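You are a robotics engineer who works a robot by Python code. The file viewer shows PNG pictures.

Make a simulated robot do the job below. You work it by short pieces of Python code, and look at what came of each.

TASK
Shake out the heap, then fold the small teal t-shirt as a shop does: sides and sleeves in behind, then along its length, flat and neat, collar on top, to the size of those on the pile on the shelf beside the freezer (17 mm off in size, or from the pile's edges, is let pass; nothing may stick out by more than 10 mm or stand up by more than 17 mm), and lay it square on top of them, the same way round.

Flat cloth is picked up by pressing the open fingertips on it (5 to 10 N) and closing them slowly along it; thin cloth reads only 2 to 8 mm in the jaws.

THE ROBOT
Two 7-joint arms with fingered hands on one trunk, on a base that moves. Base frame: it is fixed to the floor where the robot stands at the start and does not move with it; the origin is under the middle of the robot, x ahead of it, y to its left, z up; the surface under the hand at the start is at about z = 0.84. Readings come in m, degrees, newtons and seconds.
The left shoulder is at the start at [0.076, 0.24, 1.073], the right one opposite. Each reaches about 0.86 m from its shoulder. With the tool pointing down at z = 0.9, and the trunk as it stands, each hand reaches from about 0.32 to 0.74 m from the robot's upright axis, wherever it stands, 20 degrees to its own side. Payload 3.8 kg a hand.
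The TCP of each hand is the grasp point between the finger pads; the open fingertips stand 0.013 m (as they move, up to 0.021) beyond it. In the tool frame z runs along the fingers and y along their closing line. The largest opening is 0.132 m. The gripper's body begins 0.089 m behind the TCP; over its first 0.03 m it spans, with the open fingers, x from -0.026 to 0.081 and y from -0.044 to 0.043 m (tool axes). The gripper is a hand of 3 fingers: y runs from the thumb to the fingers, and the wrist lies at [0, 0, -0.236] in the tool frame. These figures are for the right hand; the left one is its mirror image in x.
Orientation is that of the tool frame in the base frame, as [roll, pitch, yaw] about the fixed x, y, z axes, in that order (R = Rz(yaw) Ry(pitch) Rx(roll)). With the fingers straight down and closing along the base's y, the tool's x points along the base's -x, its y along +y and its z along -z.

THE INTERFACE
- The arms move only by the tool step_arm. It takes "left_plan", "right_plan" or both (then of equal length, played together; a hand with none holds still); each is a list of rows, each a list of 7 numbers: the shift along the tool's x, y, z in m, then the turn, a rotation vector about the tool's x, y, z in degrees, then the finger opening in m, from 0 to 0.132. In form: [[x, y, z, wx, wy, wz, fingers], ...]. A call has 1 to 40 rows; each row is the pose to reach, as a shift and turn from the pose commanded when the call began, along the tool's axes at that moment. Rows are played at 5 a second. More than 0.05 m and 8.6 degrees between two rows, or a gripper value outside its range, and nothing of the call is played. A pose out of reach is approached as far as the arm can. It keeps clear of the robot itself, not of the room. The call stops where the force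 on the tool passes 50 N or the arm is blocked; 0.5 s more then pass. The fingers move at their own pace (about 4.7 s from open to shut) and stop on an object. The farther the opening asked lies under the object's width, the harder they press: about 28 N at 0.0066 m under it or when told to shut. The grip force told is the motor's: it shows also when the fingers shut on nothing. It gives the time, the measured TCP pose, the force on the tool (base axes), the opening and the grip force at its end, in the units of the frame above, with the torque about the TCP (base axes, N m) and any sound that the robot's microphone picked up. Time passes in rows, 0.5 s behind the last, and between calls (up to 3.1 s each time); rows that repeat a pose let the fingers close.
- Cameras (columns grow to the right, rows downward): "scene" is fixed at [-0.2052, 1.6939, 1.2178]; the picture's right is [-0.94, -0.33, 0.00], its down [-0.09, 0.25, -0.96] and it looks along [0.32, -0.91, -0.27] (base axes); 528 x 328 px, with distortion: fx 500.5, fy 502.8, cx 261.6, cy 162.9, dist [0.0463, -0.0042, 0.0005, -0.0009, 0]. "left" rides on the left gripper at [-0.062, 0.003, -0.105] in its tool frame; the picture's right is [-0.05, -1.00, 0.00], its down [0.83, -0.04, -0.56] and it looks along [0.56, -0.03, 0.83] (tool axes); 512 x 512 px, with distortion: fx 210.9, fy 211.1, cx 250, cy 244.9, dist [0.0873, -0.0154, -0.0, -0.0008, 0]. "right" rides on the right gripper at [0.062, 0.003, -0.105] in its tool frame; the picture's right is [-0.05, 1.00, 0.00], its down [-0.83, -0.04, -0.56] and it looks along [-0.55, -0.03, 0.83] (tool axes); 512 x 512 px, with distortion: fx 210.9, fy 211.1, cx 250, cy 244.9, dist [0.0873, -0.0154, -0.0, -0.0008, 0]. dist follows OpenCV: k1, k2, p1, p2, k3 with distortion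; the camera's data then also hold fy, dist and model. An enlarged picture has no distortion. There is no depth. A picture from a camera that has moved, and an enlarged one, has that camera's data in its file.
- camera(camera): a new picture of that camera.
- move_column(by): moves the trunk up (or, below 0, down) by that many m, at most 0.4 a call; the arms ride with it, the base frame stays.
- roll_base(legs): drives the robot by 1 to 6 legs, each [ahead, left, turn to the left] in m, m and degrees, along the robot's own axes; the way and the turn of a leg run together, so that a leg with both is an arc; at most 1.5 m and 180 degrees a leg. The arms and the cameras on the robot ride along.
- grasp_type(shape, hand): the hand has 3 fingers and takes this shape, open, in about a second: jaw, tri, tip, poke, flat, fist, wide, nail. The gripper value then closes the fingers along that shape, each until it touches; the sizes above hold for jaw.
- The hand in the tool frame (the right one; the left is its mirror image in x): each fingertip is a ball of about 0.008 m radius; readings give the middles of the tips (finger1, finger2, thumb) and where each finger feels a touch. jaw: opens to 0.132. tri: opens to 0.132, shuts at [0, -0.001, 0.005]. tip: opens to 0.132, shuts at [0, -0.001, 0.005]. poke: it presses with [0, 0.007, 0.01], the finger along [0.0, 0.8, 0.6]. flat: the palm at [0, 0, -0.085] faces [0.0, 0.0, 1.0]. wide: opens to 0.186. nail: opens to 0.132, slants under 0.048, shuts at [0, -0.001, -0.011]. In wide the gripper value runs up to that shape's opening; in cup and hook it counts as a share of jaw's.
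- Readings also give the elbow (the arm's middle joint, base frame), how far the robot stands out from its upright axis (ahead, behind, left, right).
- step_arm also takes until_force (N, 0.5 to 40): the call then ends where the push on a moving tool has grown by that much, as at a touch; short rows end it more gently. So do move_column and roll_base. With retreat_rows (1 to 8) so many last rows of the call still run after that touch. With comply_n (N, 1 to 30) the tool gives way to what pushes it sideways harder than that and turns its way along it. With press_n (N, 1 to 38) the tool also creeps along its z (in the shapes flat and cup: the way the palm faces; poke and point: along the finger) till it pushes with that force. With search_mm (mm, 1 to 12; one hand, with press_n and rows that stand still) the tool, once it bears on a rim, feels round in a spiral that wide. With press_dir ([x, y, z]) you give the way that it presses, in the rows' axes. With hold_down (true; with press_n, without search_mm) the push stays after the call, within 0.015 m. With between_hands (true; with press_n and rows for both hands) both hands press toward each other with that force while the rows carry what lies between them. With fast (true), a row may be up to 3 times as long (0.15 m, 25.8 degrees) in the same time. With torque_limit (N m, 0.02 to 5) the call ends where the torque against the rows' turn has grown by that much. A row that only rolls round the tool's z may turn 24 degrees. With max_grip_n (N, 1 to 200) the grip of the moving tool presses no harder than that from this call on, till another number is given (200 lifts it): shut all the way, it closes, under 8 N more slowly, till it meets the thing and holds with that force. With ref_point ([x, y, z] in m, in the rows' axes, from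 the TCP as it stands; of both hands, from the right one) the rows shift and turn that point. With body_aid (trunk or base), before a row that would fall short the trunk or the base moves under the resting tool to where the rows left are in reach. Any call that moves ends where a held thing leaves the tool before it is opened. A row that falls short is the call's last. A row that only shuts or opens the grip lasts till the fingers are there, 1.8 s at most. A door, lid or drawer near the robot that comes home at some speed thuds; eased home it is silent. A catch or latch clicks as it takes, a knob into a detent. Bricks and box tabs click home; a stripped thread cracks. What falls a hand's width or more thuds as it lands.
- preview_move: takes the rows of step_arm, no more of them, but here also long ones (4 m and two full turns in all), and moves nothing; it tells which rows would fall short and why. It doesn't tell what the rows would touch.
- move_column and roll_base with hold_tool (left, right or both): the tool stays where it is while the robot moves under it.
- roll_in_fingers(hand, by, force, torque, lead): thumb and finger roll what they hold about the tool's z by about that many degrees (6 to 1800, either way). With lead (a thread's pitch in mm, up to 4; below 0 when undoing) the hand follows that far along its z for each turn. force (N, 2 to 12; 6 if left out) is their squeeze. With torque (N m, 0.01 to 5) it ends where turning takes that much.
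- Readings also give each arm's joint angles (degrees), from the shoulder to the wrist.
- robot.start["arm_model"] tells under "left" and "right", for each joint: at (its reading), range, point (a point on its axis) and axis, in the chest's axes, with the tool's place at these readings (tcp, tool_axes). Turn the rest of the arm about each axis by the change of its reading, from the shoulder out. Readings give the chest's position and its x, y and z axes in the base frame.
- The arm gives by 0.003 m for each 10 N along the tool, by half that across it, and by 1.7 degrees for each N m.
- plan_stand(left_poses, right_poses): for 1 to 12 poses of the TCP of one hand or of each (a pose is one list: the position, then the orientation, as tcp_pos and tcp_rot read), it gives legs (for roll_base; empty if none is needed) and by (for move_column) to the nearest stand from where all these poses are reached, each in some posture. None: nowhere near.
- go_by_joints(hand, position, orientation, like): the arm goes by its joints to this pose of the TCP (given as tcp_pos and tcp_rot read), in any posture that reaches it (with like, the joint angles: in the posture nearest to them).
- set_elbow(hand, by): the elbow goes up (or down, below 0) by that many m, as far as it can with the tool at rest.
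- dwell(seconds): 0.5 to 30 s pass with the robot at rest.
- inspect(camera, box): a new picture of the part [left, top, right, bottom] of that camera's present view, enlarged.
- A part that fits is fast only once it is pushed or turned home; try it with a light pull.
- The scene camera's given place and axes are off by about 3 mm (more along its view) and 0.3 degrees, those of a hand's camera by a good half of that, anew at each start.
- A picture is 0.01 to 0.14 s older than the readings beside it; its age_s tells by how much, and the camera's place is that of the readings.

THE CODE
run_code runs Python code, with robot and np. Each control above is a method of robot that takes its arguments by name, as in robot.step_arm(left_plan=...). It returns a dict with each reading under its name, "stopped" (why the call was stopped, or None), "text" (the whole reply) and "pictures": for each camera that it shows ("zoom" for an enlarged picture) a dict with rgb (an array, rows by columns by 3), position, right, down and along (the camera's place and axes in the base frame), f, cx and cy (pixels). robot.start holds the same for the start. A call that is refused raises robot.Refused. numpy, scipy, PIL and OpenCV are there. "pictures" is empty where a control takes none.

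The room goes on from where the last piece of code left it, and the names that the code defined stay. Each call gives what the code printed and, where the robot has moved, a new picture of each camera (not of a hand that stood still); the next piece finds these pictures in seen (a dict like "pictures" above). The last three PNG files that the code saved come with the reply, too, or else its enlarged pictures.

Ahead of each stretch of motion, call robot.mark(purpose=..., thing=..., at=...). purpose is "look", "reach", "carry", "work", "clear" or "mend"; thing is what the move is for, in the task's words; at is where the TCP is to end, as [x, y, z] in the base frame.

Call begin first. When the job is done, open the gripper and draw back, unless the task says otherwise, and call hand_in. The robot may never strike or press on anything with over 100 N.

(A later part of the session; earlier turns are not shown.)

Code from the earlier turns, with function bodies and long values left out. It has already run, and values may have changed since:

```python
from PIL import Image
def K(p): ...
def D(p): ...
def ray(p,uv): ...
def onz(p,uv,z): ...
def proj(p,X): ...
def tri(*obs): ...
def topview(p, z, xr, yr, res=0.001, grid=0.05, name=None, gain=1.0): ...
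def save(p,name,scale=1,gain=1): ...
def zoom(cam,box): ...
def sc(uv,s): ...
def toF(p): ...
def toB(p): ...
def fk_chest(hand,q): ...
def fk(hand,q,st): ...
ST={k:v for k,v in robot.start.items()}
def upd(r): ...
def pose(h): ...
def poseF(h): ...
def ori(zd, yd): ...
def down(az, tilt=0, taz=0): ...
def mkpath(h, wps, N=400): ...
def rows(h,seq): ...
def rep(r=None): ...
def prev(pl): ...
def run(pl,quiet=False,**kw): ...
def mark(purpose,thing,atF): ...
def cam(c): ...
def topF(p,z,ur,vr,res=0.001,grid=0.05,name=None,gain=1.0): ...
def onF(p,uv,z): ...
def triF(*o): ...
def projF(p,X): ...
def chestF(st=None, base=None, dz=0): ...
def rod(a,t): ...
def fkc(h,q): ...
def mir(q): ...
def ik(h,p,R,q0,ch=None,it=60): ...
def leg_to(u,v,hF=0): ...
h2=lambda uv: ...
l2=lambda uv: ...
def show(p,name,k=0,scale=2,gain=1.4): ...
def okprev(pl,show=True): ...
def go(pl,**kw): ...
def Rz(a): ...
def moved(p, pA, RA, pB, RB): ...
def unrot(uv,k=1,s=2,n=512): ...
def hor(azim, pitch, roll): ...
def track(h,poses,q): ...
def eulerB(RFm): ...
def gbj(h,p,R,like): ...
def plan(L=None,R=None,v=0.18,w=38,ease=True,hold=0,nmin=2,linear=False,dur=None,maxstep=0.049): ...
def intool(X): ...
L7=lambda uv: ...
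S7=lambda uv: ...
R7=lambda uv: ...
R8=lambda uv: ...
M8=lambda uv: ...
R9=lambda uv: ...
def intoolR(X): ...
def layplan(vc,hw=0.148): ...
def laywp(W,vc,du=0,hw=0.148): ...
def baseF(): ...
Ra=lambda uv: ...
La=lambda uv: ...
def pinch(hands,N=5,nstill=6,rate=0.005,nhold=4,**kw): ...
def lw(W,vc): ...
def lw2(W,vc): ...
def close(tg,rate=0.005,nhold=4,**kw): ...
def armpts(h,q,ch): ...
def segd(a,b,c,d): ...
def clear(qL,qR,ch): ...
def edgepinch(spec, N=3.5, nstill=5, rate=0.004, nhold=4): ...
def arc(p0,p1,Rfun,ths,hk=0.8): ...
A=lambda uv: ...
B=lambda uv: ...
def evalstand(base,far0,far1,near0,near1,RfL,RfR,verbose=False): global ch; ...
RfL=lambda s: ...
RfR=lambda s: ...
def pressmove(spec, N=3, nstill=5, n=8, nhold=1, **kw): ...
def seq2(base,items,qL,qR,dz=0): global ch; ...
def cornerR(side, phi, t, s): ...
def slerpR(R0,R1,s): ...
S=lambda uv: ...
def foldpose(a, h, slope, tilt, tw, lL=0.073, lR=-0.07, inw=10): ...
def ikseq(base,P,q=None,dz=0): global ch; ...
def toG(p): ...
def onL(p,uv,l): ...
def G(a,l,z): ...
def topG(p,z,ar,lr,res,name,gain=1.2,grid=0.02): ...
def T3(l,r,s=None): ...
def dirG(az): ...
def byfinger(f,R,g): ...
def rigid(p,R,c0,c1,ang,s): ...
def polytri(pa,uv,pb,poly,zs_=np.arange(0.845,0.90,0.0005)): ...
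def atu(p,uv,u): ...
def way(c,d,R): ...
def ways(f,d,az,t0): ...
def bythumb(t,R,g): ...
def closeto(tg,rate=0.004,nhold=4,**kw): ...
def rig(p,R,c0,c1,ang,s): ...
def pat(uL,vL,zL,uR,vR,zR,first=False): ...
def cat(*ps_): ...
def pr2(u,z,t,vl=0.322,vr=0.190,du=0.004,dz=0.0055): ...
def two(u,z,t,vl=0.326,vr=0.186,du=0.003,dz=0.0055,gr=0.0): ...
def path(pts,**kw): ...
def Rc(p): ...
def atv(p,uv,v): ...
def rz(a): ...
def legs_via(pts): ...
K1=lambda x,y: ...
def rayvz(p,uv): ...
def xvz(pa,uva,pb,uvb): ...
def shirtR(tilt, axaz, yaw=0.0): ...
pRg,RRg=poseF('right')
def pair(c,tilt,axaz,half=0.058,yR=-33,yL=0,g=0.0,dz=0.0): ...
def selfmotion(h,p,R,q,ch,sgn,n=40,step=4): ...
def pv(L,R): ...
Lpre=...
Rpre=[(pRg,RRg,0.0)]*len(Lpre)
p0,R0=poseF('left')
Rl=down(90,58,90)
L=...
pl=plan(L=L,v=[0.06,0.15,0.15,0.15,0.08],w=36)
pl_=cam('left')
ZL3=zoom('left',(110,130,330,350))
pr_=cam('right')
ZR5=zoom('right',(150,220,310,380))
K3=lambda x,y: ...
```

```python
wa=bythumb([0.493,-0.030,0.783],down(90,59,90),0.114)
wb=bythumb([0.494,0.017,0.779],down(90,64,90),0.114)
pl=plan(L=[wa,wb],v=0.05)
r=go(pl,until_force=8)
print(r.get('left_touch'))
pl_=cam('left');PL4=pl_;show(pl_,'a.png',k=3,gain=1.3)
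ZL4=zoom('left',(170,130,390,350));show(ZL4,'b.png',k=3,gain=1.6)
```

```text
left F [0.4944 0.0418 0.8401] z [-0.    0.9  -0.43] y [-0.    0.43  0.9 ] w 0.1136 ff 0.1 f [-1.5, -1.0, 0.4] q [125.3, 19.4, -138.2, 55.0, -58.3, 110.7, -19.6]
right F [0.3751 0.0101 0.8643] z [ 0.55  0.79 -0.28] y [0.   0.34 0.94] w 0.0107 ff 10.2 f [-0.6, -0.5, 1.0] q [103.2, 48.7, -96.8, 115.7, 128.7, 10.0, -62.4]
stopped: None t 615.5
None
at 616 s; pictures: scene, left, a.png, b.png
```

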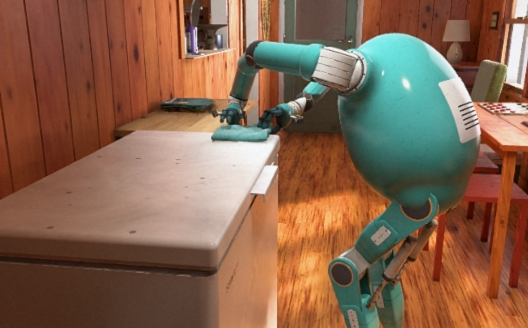

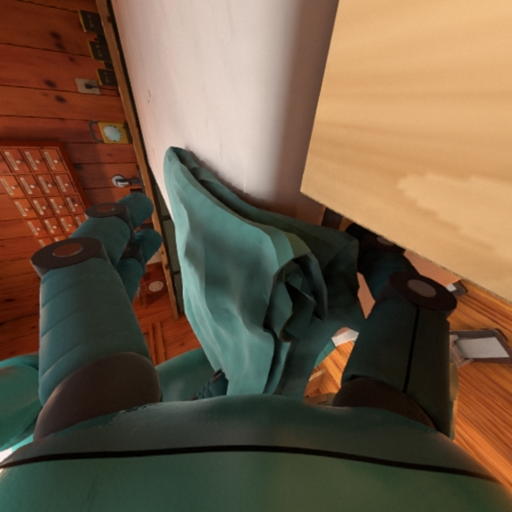

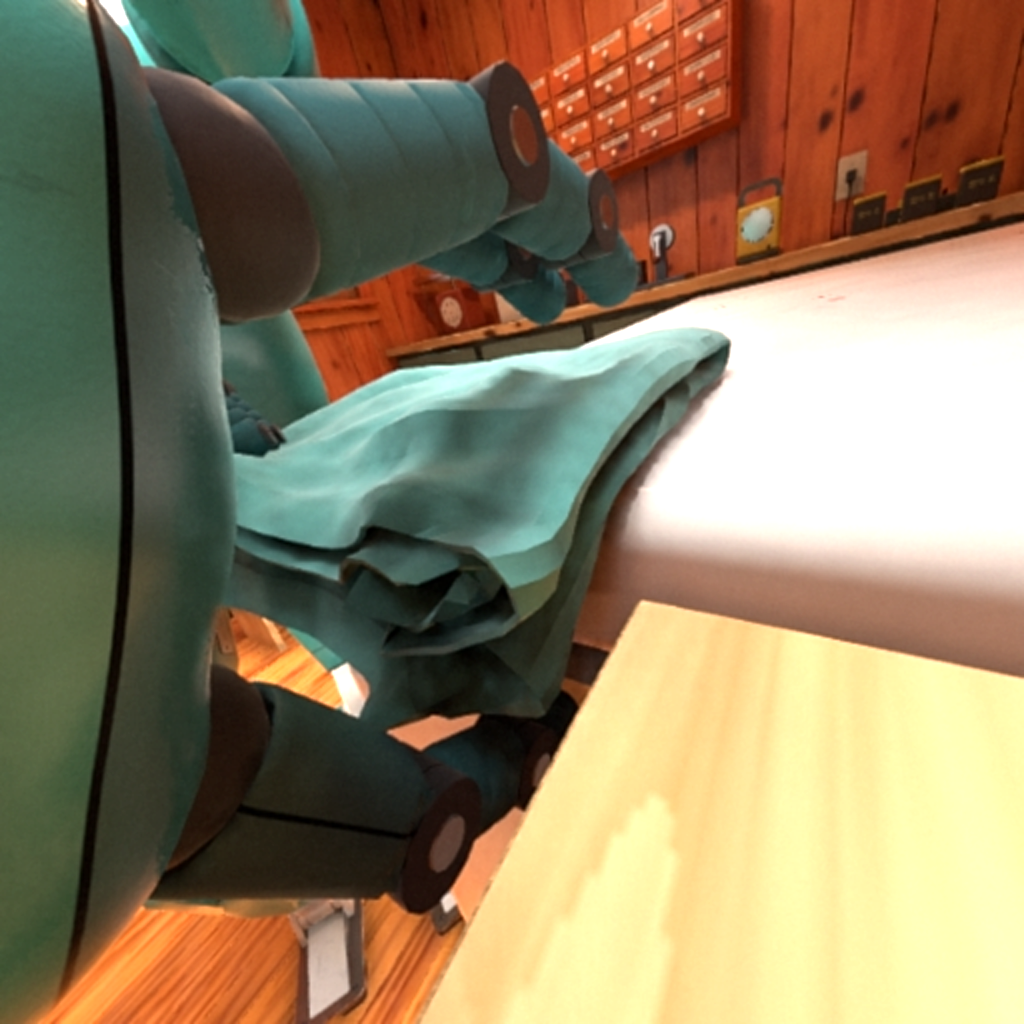

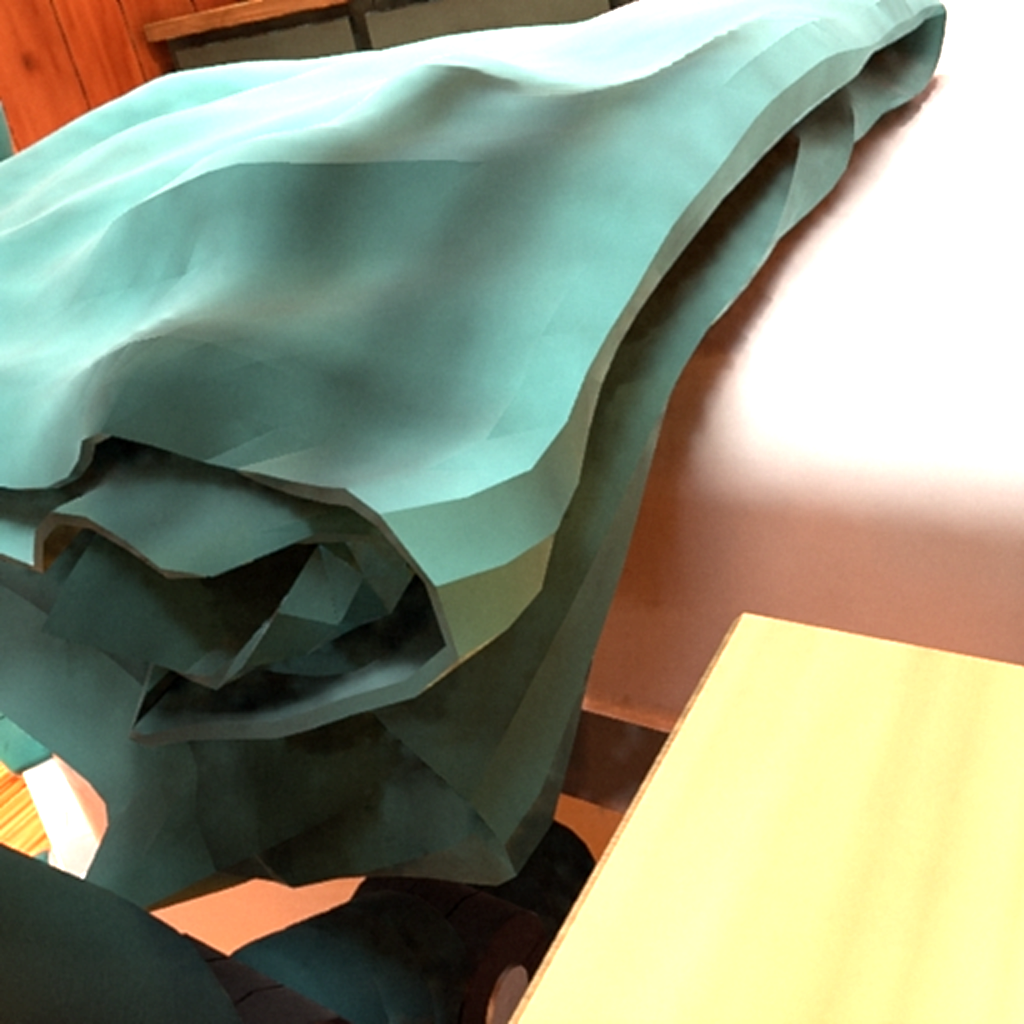

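```python
for nm,a,b in [('shoulder',(825,888),(514,876)),('hem corner',(822,717),(437,586)),('hem low',(830,755),(458,661)),('flap end',(558,832),(132,738)),('shoulder seam/collar',(612,915),(215,872)),('back hem',(636,724),(178,577)),('shelf',(960,729),(745,613))]:
    print(nm,triF((ZL3,S(K3(*a))),(ZL4,S(K3(*b)))))
def xvz2(pa,uva,pb,uvb): return xvz(pa,K3(*uva),pb,K3(*uvb))
print('lid lower',xvz2(ZL3,(880,828),ZL4,(620,720)))
```

```text
shoulder (array([ 0.5158, -0.0077,  0.82  ]), [0.0003, 0.0003])
hem corner (array([ 0.5201, -0.0122,  0.8527]), [0.0003, 0.0003])
hem low (array([ 0.5205, -0.0126,  0.8474]), [0.0002, 0.0002])
flap end (array([ 0.4788, -0.0139,  0.8281]), [0.0004, 0.0004])
shoulder seam/collar (array([ 0.4849, -0.0148,  0.8137]), [0.0007, 0.0007])
back hem (array([ 0.4965, -0.0142,  0.8503]), [0.0002, 0.0002])
shelf (array([0.5308, 0.0098, 0.8364]), [0.0005, 0.0005])
lid lower (array([0.5099, 0.0424, 0.7859]), array([0.496 , 0.0424, 0.7859]))
at 616 s; pictures: none, as the robot has not moved
```

```python
Rl=down(90,64,90)
w1=bythumb([0.494,0.023,0.797],Rl,0.096)
w2=bythumb([0.494,0.017,0.820],Rl,0.070)
w3=bythumb([0.494,0.016,0.839],down(90,63,90),0.048)
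pl=plan(L=[w1,w2,w3],v=0.03,dur=[0.7,0.9,0.8])
r=go(pl,max_grip_n=10)
print(r.get('left_touch'))
pl_=cam('left');show(pl_,'a.png',k=3,gain=1.3)
ZL5=zoom('left',(140,130,360,350));show(ZL5,'b.png',k=3,gain=1.6)
```

```text
left F [0.4933 0.0275 0.8701] z [ 0.    0.89 -0.45] y [-0.    0.45  0.89] w 0.0481 ff 0.0 f [-1.3, -1.3, 0.5] q [128.3, 19.6, -136.8, 54.6, -57.8, 113.2, -20.6]
right F [0.3751 0.0101 0.8644] z [ 0.55  0.79 -0.28] y [0.   0.34 0.94] w 0.0107 ff 10.3 f [-0.5, -0.4, 0.9] q [103.2, 48.7, -96.8, 115.7, 128.7, 10.0, -62.4]
stopped: None t 619.0
None
at 619 s; pictures: scene, left, a.png, b.png
```

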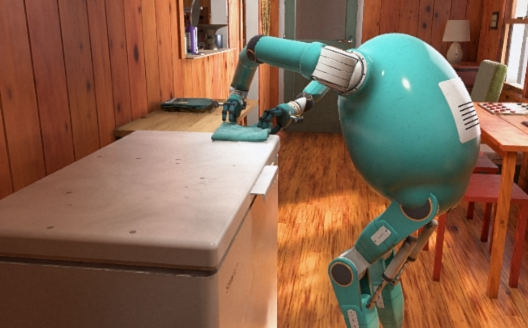

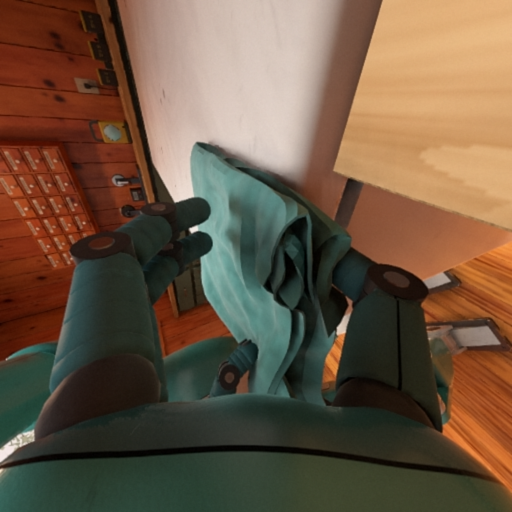

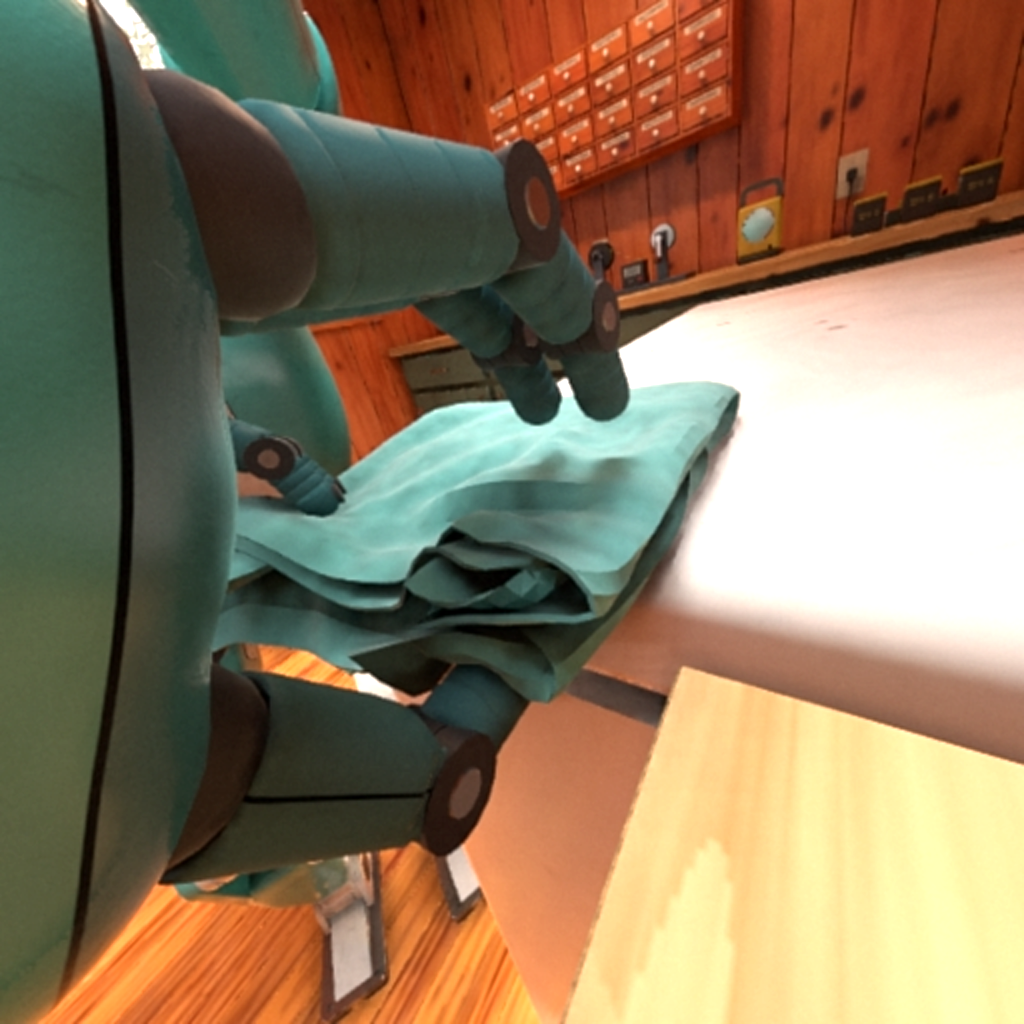

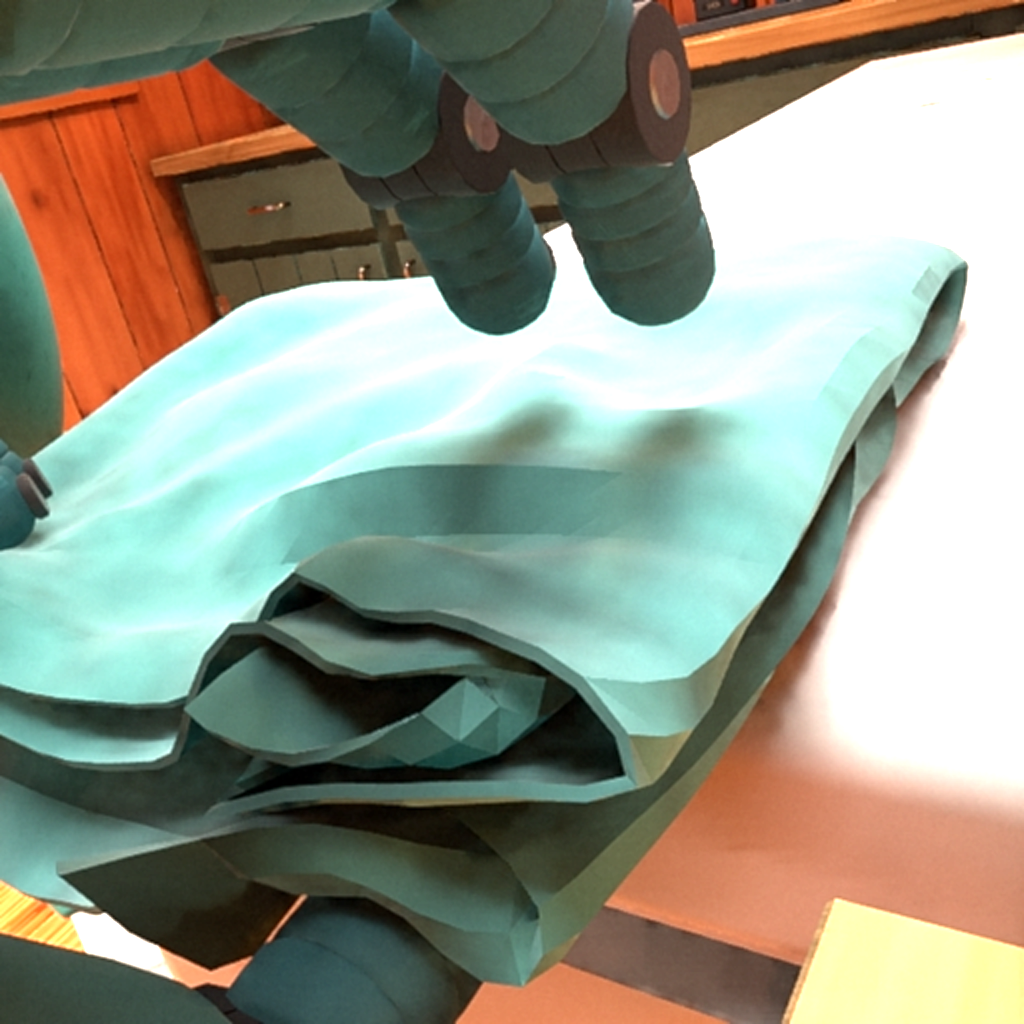

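```python
Rl=down(90,62,90)
pt,_,_=bythumb([0.494,0.017,0.847],Rl,0.008)
r=closeto({'left':(pt,Rl)},rate=0.0045,nhold=4,max_grip_n=10)
print(r.get('left_touch'),r['left_fingertips'])
pl_=cam('left');show(pl_,'a.png',k=3,gain=1.3)
ZL5=zoom('left',(140,130,360,350));show(ZL5,'b.png',k=3,gain=1.6)
zs=zoom('scene',(200,105,290,160));show(zs,'c.png',gain=1.5)
```

```text
left F [0.4943 0.0186 0.86  ] z [-0.    0.88 -0.47] y [0.   0.47 0.88] w 0.01 ff 10.1 f [-1.9, -0.8, 1.4] q [126.8, 18.4, -136.2, 51.3, -58.0, 112.9, -21.6]
right F [0.3751 0.0101 0.8644] z [ 0.55  0.79 -0.28] y [0.   0.34 0.94] w 0.0107 ff 9.6 f [-0.4, -0.6, 1.0] q [103.2, 48.7, -96.8, 115.7, 128.7, 10.1, -62.4]
stopped: None t 622.6
None [[-0.0119, 0.0122, 0.0041], [0.0115, 0.0118, 0.0045], [0.0003, -0.0094, 0.003]]
at 623 s; pictures: scene, left, a.png, b.png, c.png
```

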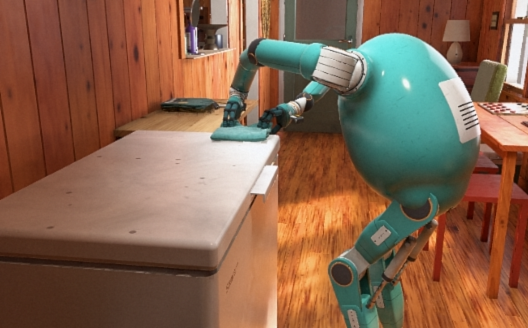

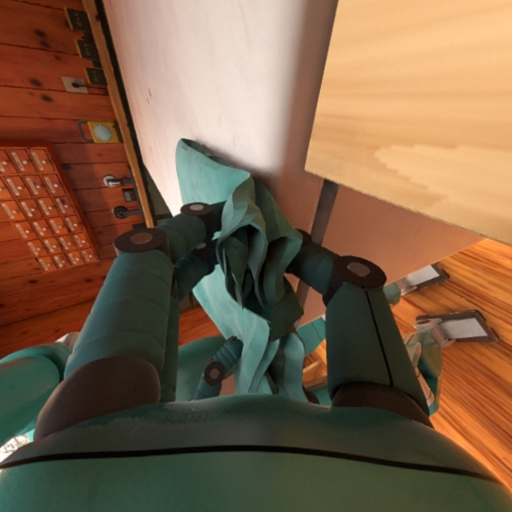

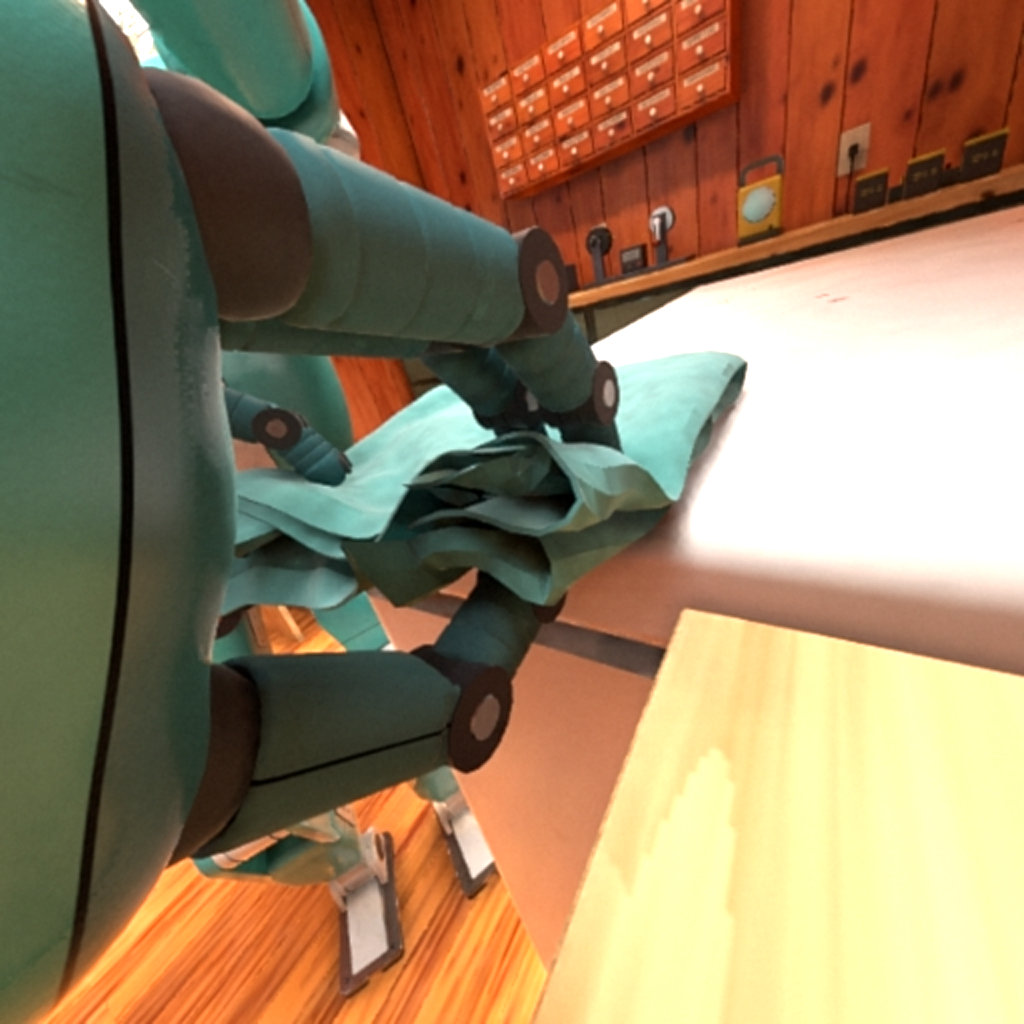

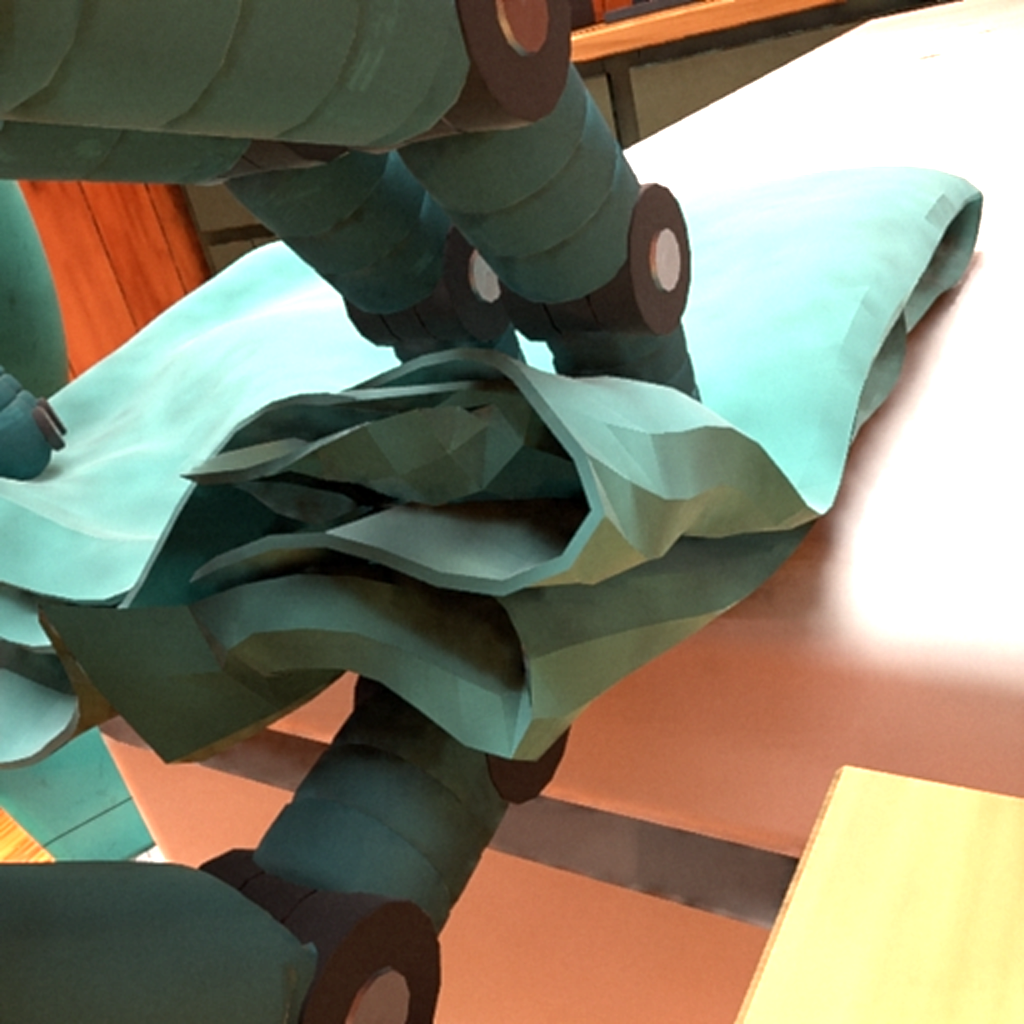

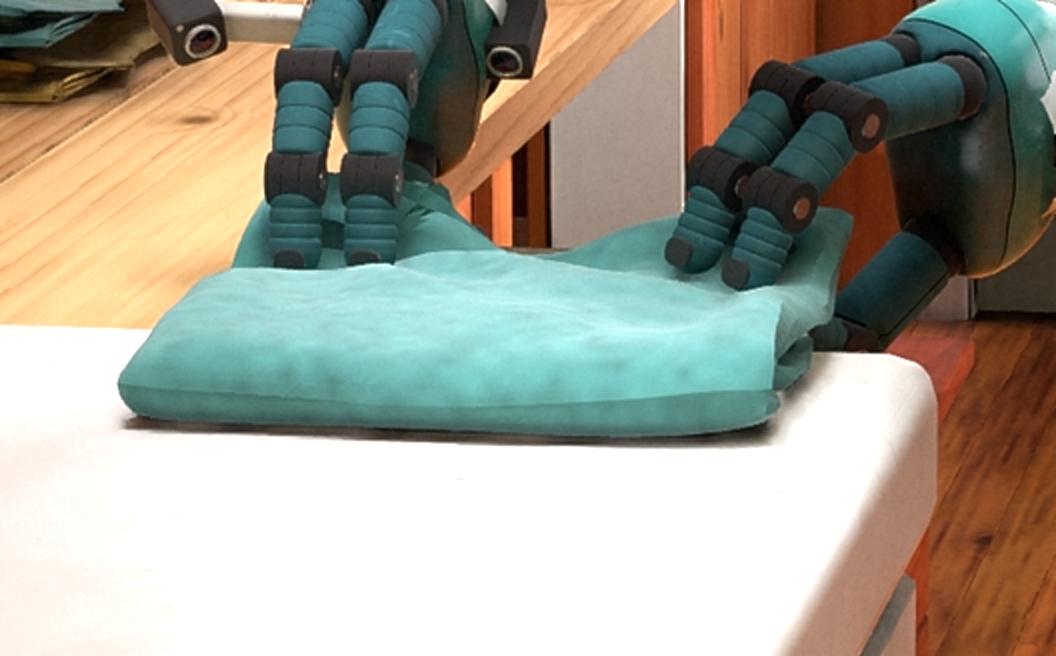

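```python
HS=0.0585
def pr2(c,tilt,axaz,off=(0,0,0),half=None):
    l,r_=pair(c,tilt,axaz,half=half or HS,dz=0.005)
    return (l[0]+np.array(off),l[1],0.0),(r_[0]+np.array([0,0,0.0]),r_[1],0.0)
W=[pr2((0.436,0.016,0.892),58,98,(0.001,0.006,0)),pr2((0.442,0.027,0.937),45,108,(0,0.004,0)),pr2((0.450,0.048,0.992),28,115,(0,0.002,0)),pr2((0.455,0.068,1.05),8,121)]
pl=plan(L=[w[0] for w in W],R=[w[1] for w in W],v=0.07,w=18)
if okprev(pl):
    mark('carry','folded t-shirt',[0.725,-0.467,0.90])
    r=run(pl,max_grip_n=10)
    pl_=cam('left');show(pl_,'a.png',k=0,gain=1.3)
    pr_=cam('right');show(pr_,'b.png',k=0,gain=1.3)
    zs=zoom('scene',(165,45,315,160));show(zs,'c.png',gain=1.5)
```

```text
22 rows: ['every row is in reach']
left F [0.5057 0.0983 1.0455] z [-0.07  0.12 -0.99] y [-0.51  0.85  0.14] w 0.0085 ff 9.9 f [0.3, -0.6, 0.6] q [154.2, 76.5, -115.6, 92.8, -57.0, 96.4, 9.2]
right F [0.4059 0.0373 1.05  ] z [ 0.41  0.38 -0.83] y [-0.51  0.85  0.14] w 0.01 ff 9.7 f [-0.2, -0.8, -0.2] q [154.6, 37.6, -98.7, 99.0, 120.8, -41.9, -60.6]
stopped: None t 627.8
at 629 s; pictures: scene, right, left, a.png, b.png, c.png
```

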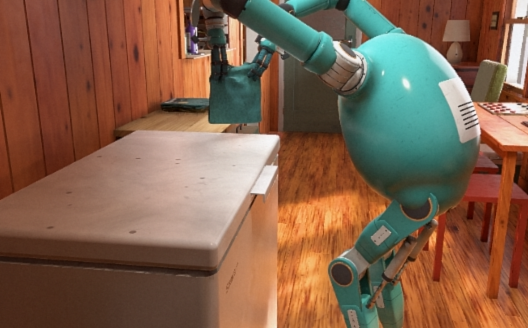

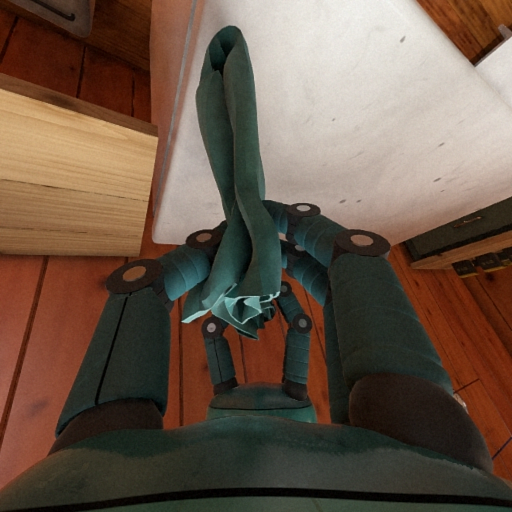

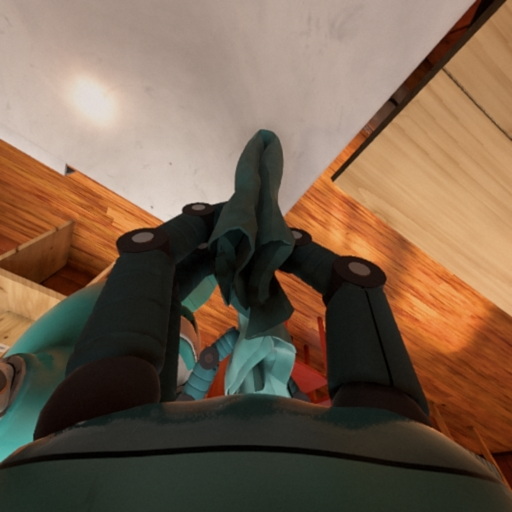

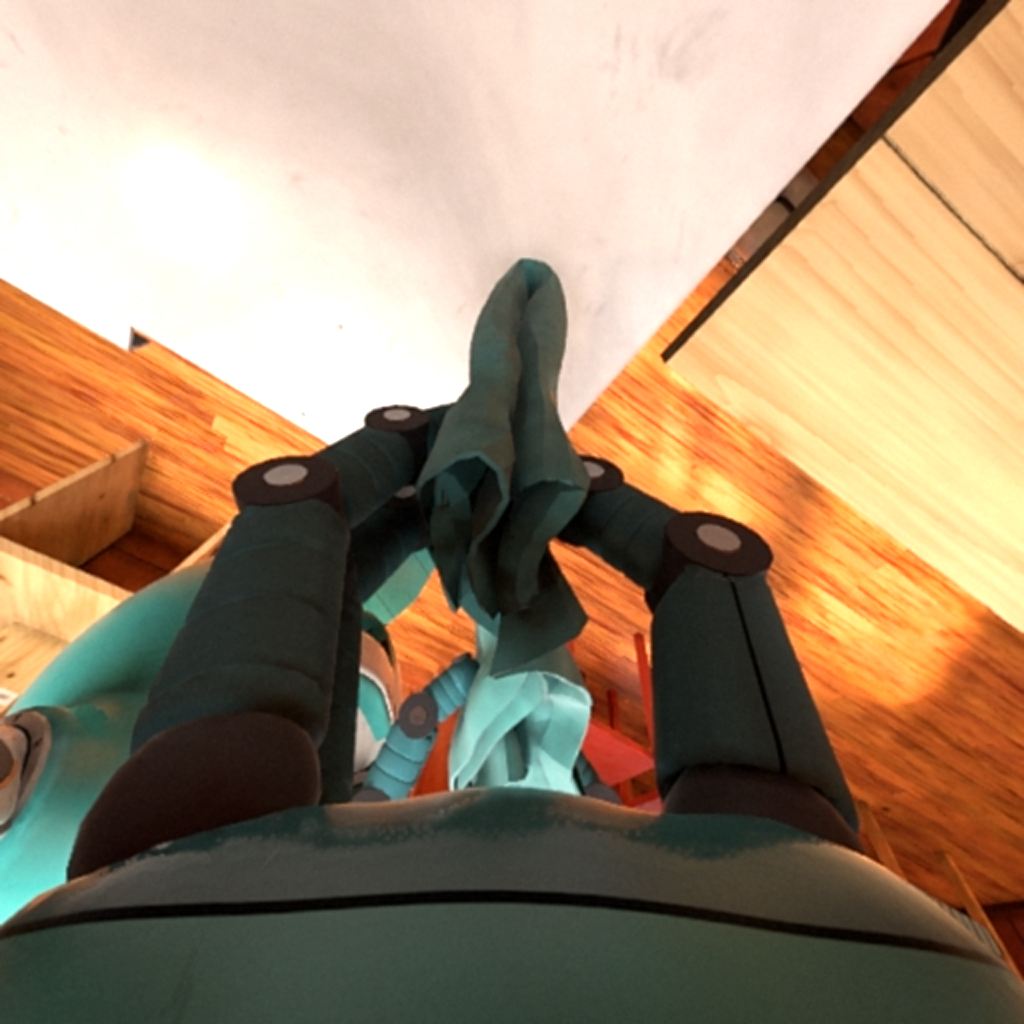

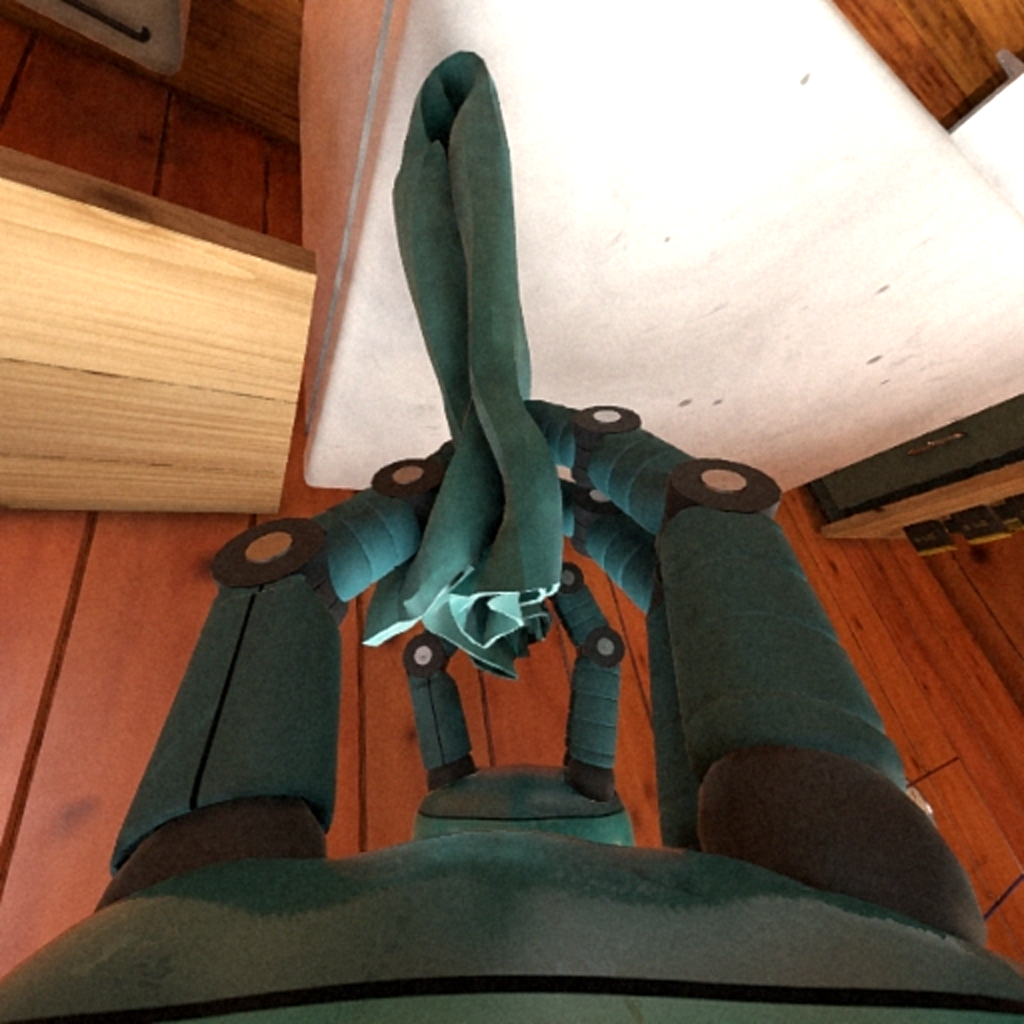

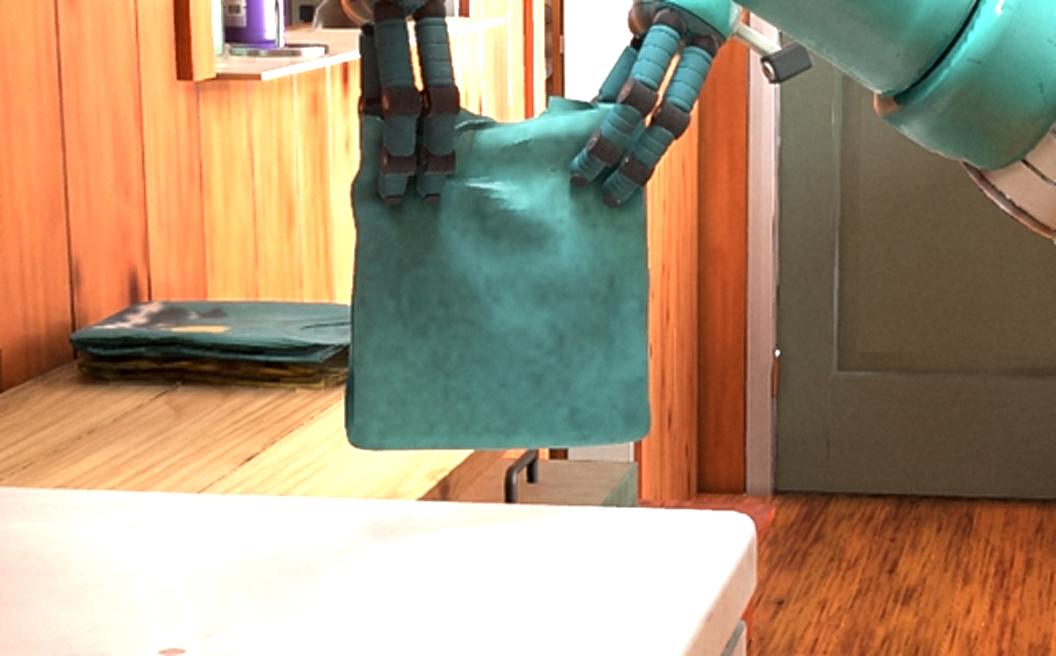

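```python
def onplane(p,uv,P0,n):
    a=toF(p['position']);b=onF(p,S(uv),0.80);d=b-a
    return a+d*((P0-a)@n)/(d@n)
pL,RL=poseF('left');pR,RR=poseF('right')
s_=(pL-pR);s_[2]=0;s_/=np.linalg.norm(s_);n_=np.array([-s_[1],s_[0],0]);c_=(pL+pR)/2
for nm,uv in [('fold L',(375,449)),('fold mid',(500,448)),('fold R',(630,441)),('side L',(347,420)),('side R',(650,420)),('side L top',(354,200)),('side R top',(646,210)),('fingL',(412,190)),('fingR',(600,187)),('hem',(500,123)),('hemR',(600,105))]:
    X=onplane(zs,uv,c_+(0.012*n_ if 'fing' in nm else 0.003*n_),n_);print(nm,'s %.4f'%((X-c_)@s_),'z %.4f'%X[2])
print('fold by hand cams',[onplane(pl_,(530,260),c_+0.087*s_,s_),onplane(pr_,(462,52),c_-0.087*s_,s_)])
```

```text
fold L s 0.0795 z 0.8979
fold mid s 0.0031 z 0.8929
fold R s -0.0793 z 0.8911
side L s 0.0957 z 0.9160
side R s -0.0922 z 0.9029
side L top s 0.0880 z 1.0412
side R top s -0.0897 z 1.0281
fingL s 0.0565 z 1.0464
fingR s -0.0573 z 1.0436
hem s 0.0003 z 1.0813
hemR s -0.0610 z 1.0896
fold by hand cams [array([0.5224, 0.1257, 0.7936]), array([0.3745, 0.034 , 0.9075])]
at 629 s; pictures: none, as the robot has not moved
```

```python
ps_=cam('scene')
Image.fromarray(ps_['rgb']).resize((1056,656),Image.BICUBIC).save('a.png')
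zc=zoom('scene',(328,170,528,328));show(zc,'b.png',gain=1.4)
topF(ps_,0.0,(-0.9,0.7),(-1.4,0.4),res=0.002,grid=0.2,name='c.png',gain=1.3)
print(ST['stands out'],baseF())
```

```text
[0.57, 0.28, 0.51, 0.3] [ -0.0609   0.0923 -29.6   ]
at 629 s; pictures: a.png, b.png, c.png
```

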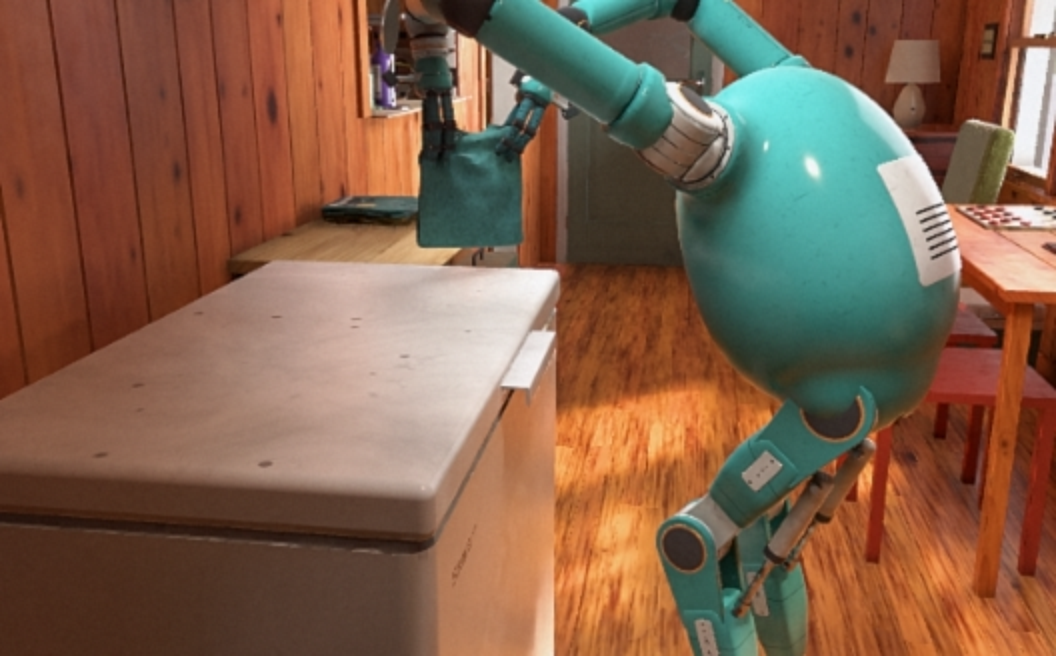

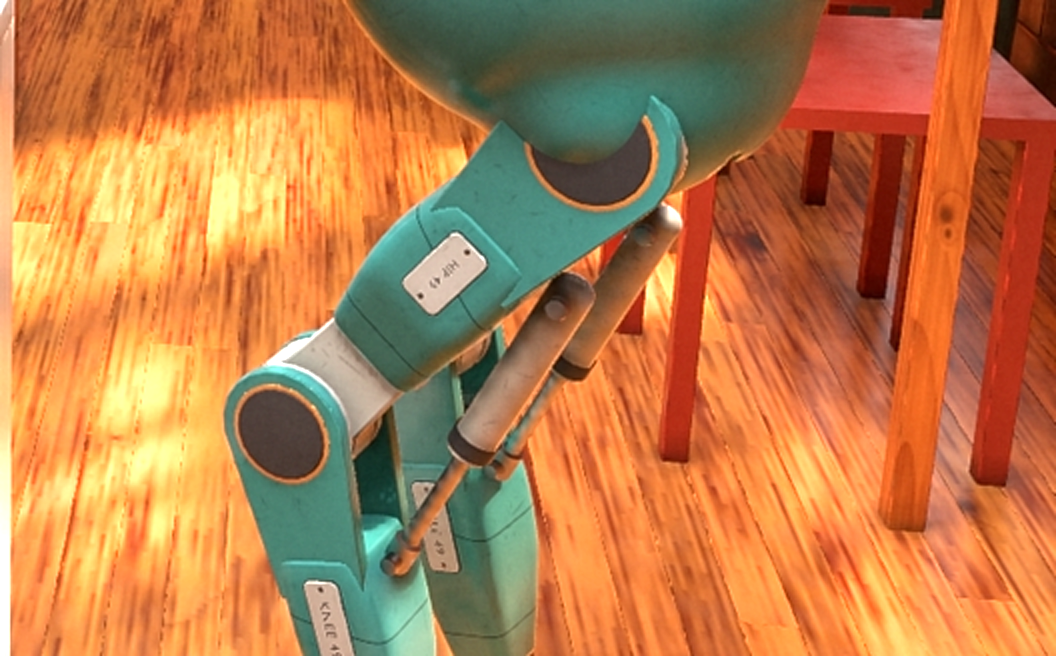

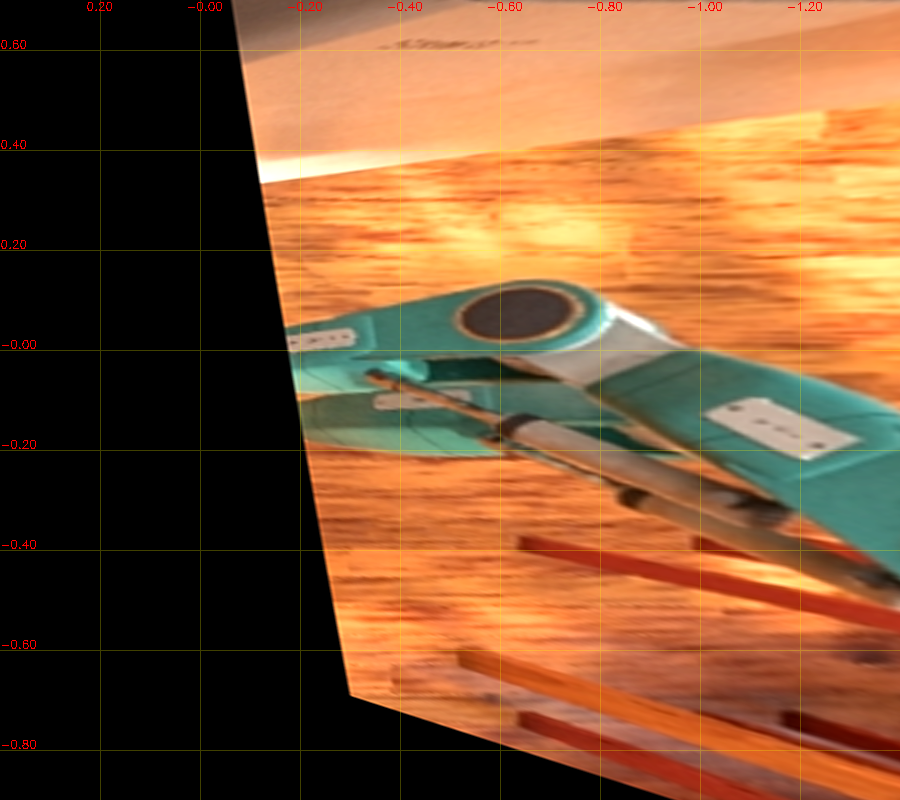

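```python
for uv in [(372,117),(362,117),(470,98),(420,112)]:
    print(uv,atu(ps_,uv,0.935),atu(ps_,uv,0.90))
q=None
def prl(c,t): return pr2(c,-t,180)
for bu in (0.17,):
    print('base',bu)
    qs=(np.array(ST['left_joint angles']),np.array(ST['right_joint angles']))
    ikseq((bu,-0.467,0),[pr2((0.64,-0.25,1.05),5,152),pr2((0.72,-0.40,1.08),-5,172),prl((0.80,-0.467,1.07),15),prl((0.865,-0.467,1.035),25),prl((0.83,-0.467,1.01),35),prl((0.775,-0.467,0.965),48),prl((0.74,-0.467,0.905),58),prl((0.67,-0.467,0.905),58)],q=qs)
lg=legs_via([(-0.05,-0.27,-12),(0.17,-0.467,0)]);print(lg)
r=upd(robot.roll_base(legs=lg));rep(r);print(baseF())
pl_=cam('left');show(pl_,'a.png',k=0,gain=1.3)
pr_=cam('right');show(pr_,'b.png',k=0,gain=1.3)
```

```text
(372, 117) [ 0.935  -0.9157  1.0376] [ 0.9    -0.8058  1.0452]
(362, 117) [ 0.935 -0.832  1.043] [ 0.9    -0.7256  1.0504]
(470, 98) [ 0.935  -2.1467  1.0287] [ 0.9    -1.9851  1.0367]
(420, 112) [ 0.935  -1.4063  1.0212] [ 0.9    -1.2758  1.0294]
base 0.17
[ 0.667 -0.198  1.045] [143.  78. -99.  94. -62.  99.  16.] 0.0 0.0 [ 0.613 -0.302  1.05 ] [140.  40. -80. 101. 103. -57. -56.] 0.0 0.0 cl 0.117
[ 0.728 -0.342  1.075] [143.  58. -92.  81. -65.  93.  45.] 0.0 0.0 [ 0.712 -0.458  1.08 ] [ 124.   57.  -65.   92.  111.  -73. -107.] 0.0 0.0 cl 0.117
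[ 0.8   -0.409  1.065] [140.  44. -90.  68. -75.  88.  53.] 0.0 0.0 [ 0.8   -0.526  1.07 ] [ 116.   57.  -57.   77.  106.  -78. -135.] 0.0 0.0 cl 0.117
[ 0.865 -0.409  1.03 ] [133.  42. -87.  64. -89.  79.  52.] 0.0 0.0 [ 0.865 -0.526  1.035] [ 110.   52.  -54.   71.   96.  -70. -144.] 0.0 0.0 cl 0.117
[ 0.83  -0.409  1.005] [ 130.   50.  -86.   90. -104.   75.   72.] 0.0 0.0 [ 0.83  -0.526  1.01 ] [ 104.   61.  -56.   93.   86.  -58. -134.] 0.0 0.0 cl 0.117
[ 0.775 -0.409  0.96 ] [ 126.   54.  -91.  115. -127.   78.   97.] 0.0 0.0 [ 0.775 -0.526  0.965] [  94.   69.  -58.  117.   58.  -47. -113.] 0.0 0.0 cl 0.117
[ 0.74  -0.409  0.9  ] [ 124.   49. -103.  125. -148.   85.  118.] 0.0 0.0 [ 0.74  -0.526  0.905] [  77.   67.  -56.  127.   26.  -46. -102.] 0.0 0.0 cl 0.117
[ 0.67  -0.409  0.9  ] [ 130.   44. -109.  137. -145.   94.  131.] 0.0 0.0 [ 0.67  -0.526  0.905] [  65.   65.  -46.  141.   22.  -58. -104.] 0.0 0.0 cl 0.117
[[0.13936617497064596, -0.3361174738813352, 17.6], [0.2398250132269576, -0.1732410112794556, 12.0]]
left F [ 0.6622 -0.1659  1.0442] z [-0.12  0.07 -0.99] y [-0.87  0.48  0.14] w 0.0085 ff 10.0 f [0.4, -0.6, 0.3] q [154.1, 76.7, -115.6, 93.0, -57.1, 96.2, 9.1]
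right F [ 0.607  -0.2691  1.0493] z [ 0.16  0.53 -0.83] y [-0.87  0.48  0.14] w 0.01 ff 9.7 f [-0.2, -0.8, -0.2] q [154.5, 37.6, -98.8, 99.1, 120.8, -41.8, -60.5]
stopped: None t 634.4
[ 0.1789 -0.4567  0.4   ]
at 635 s; pictures: scene, right, left, a.png, b.png
```

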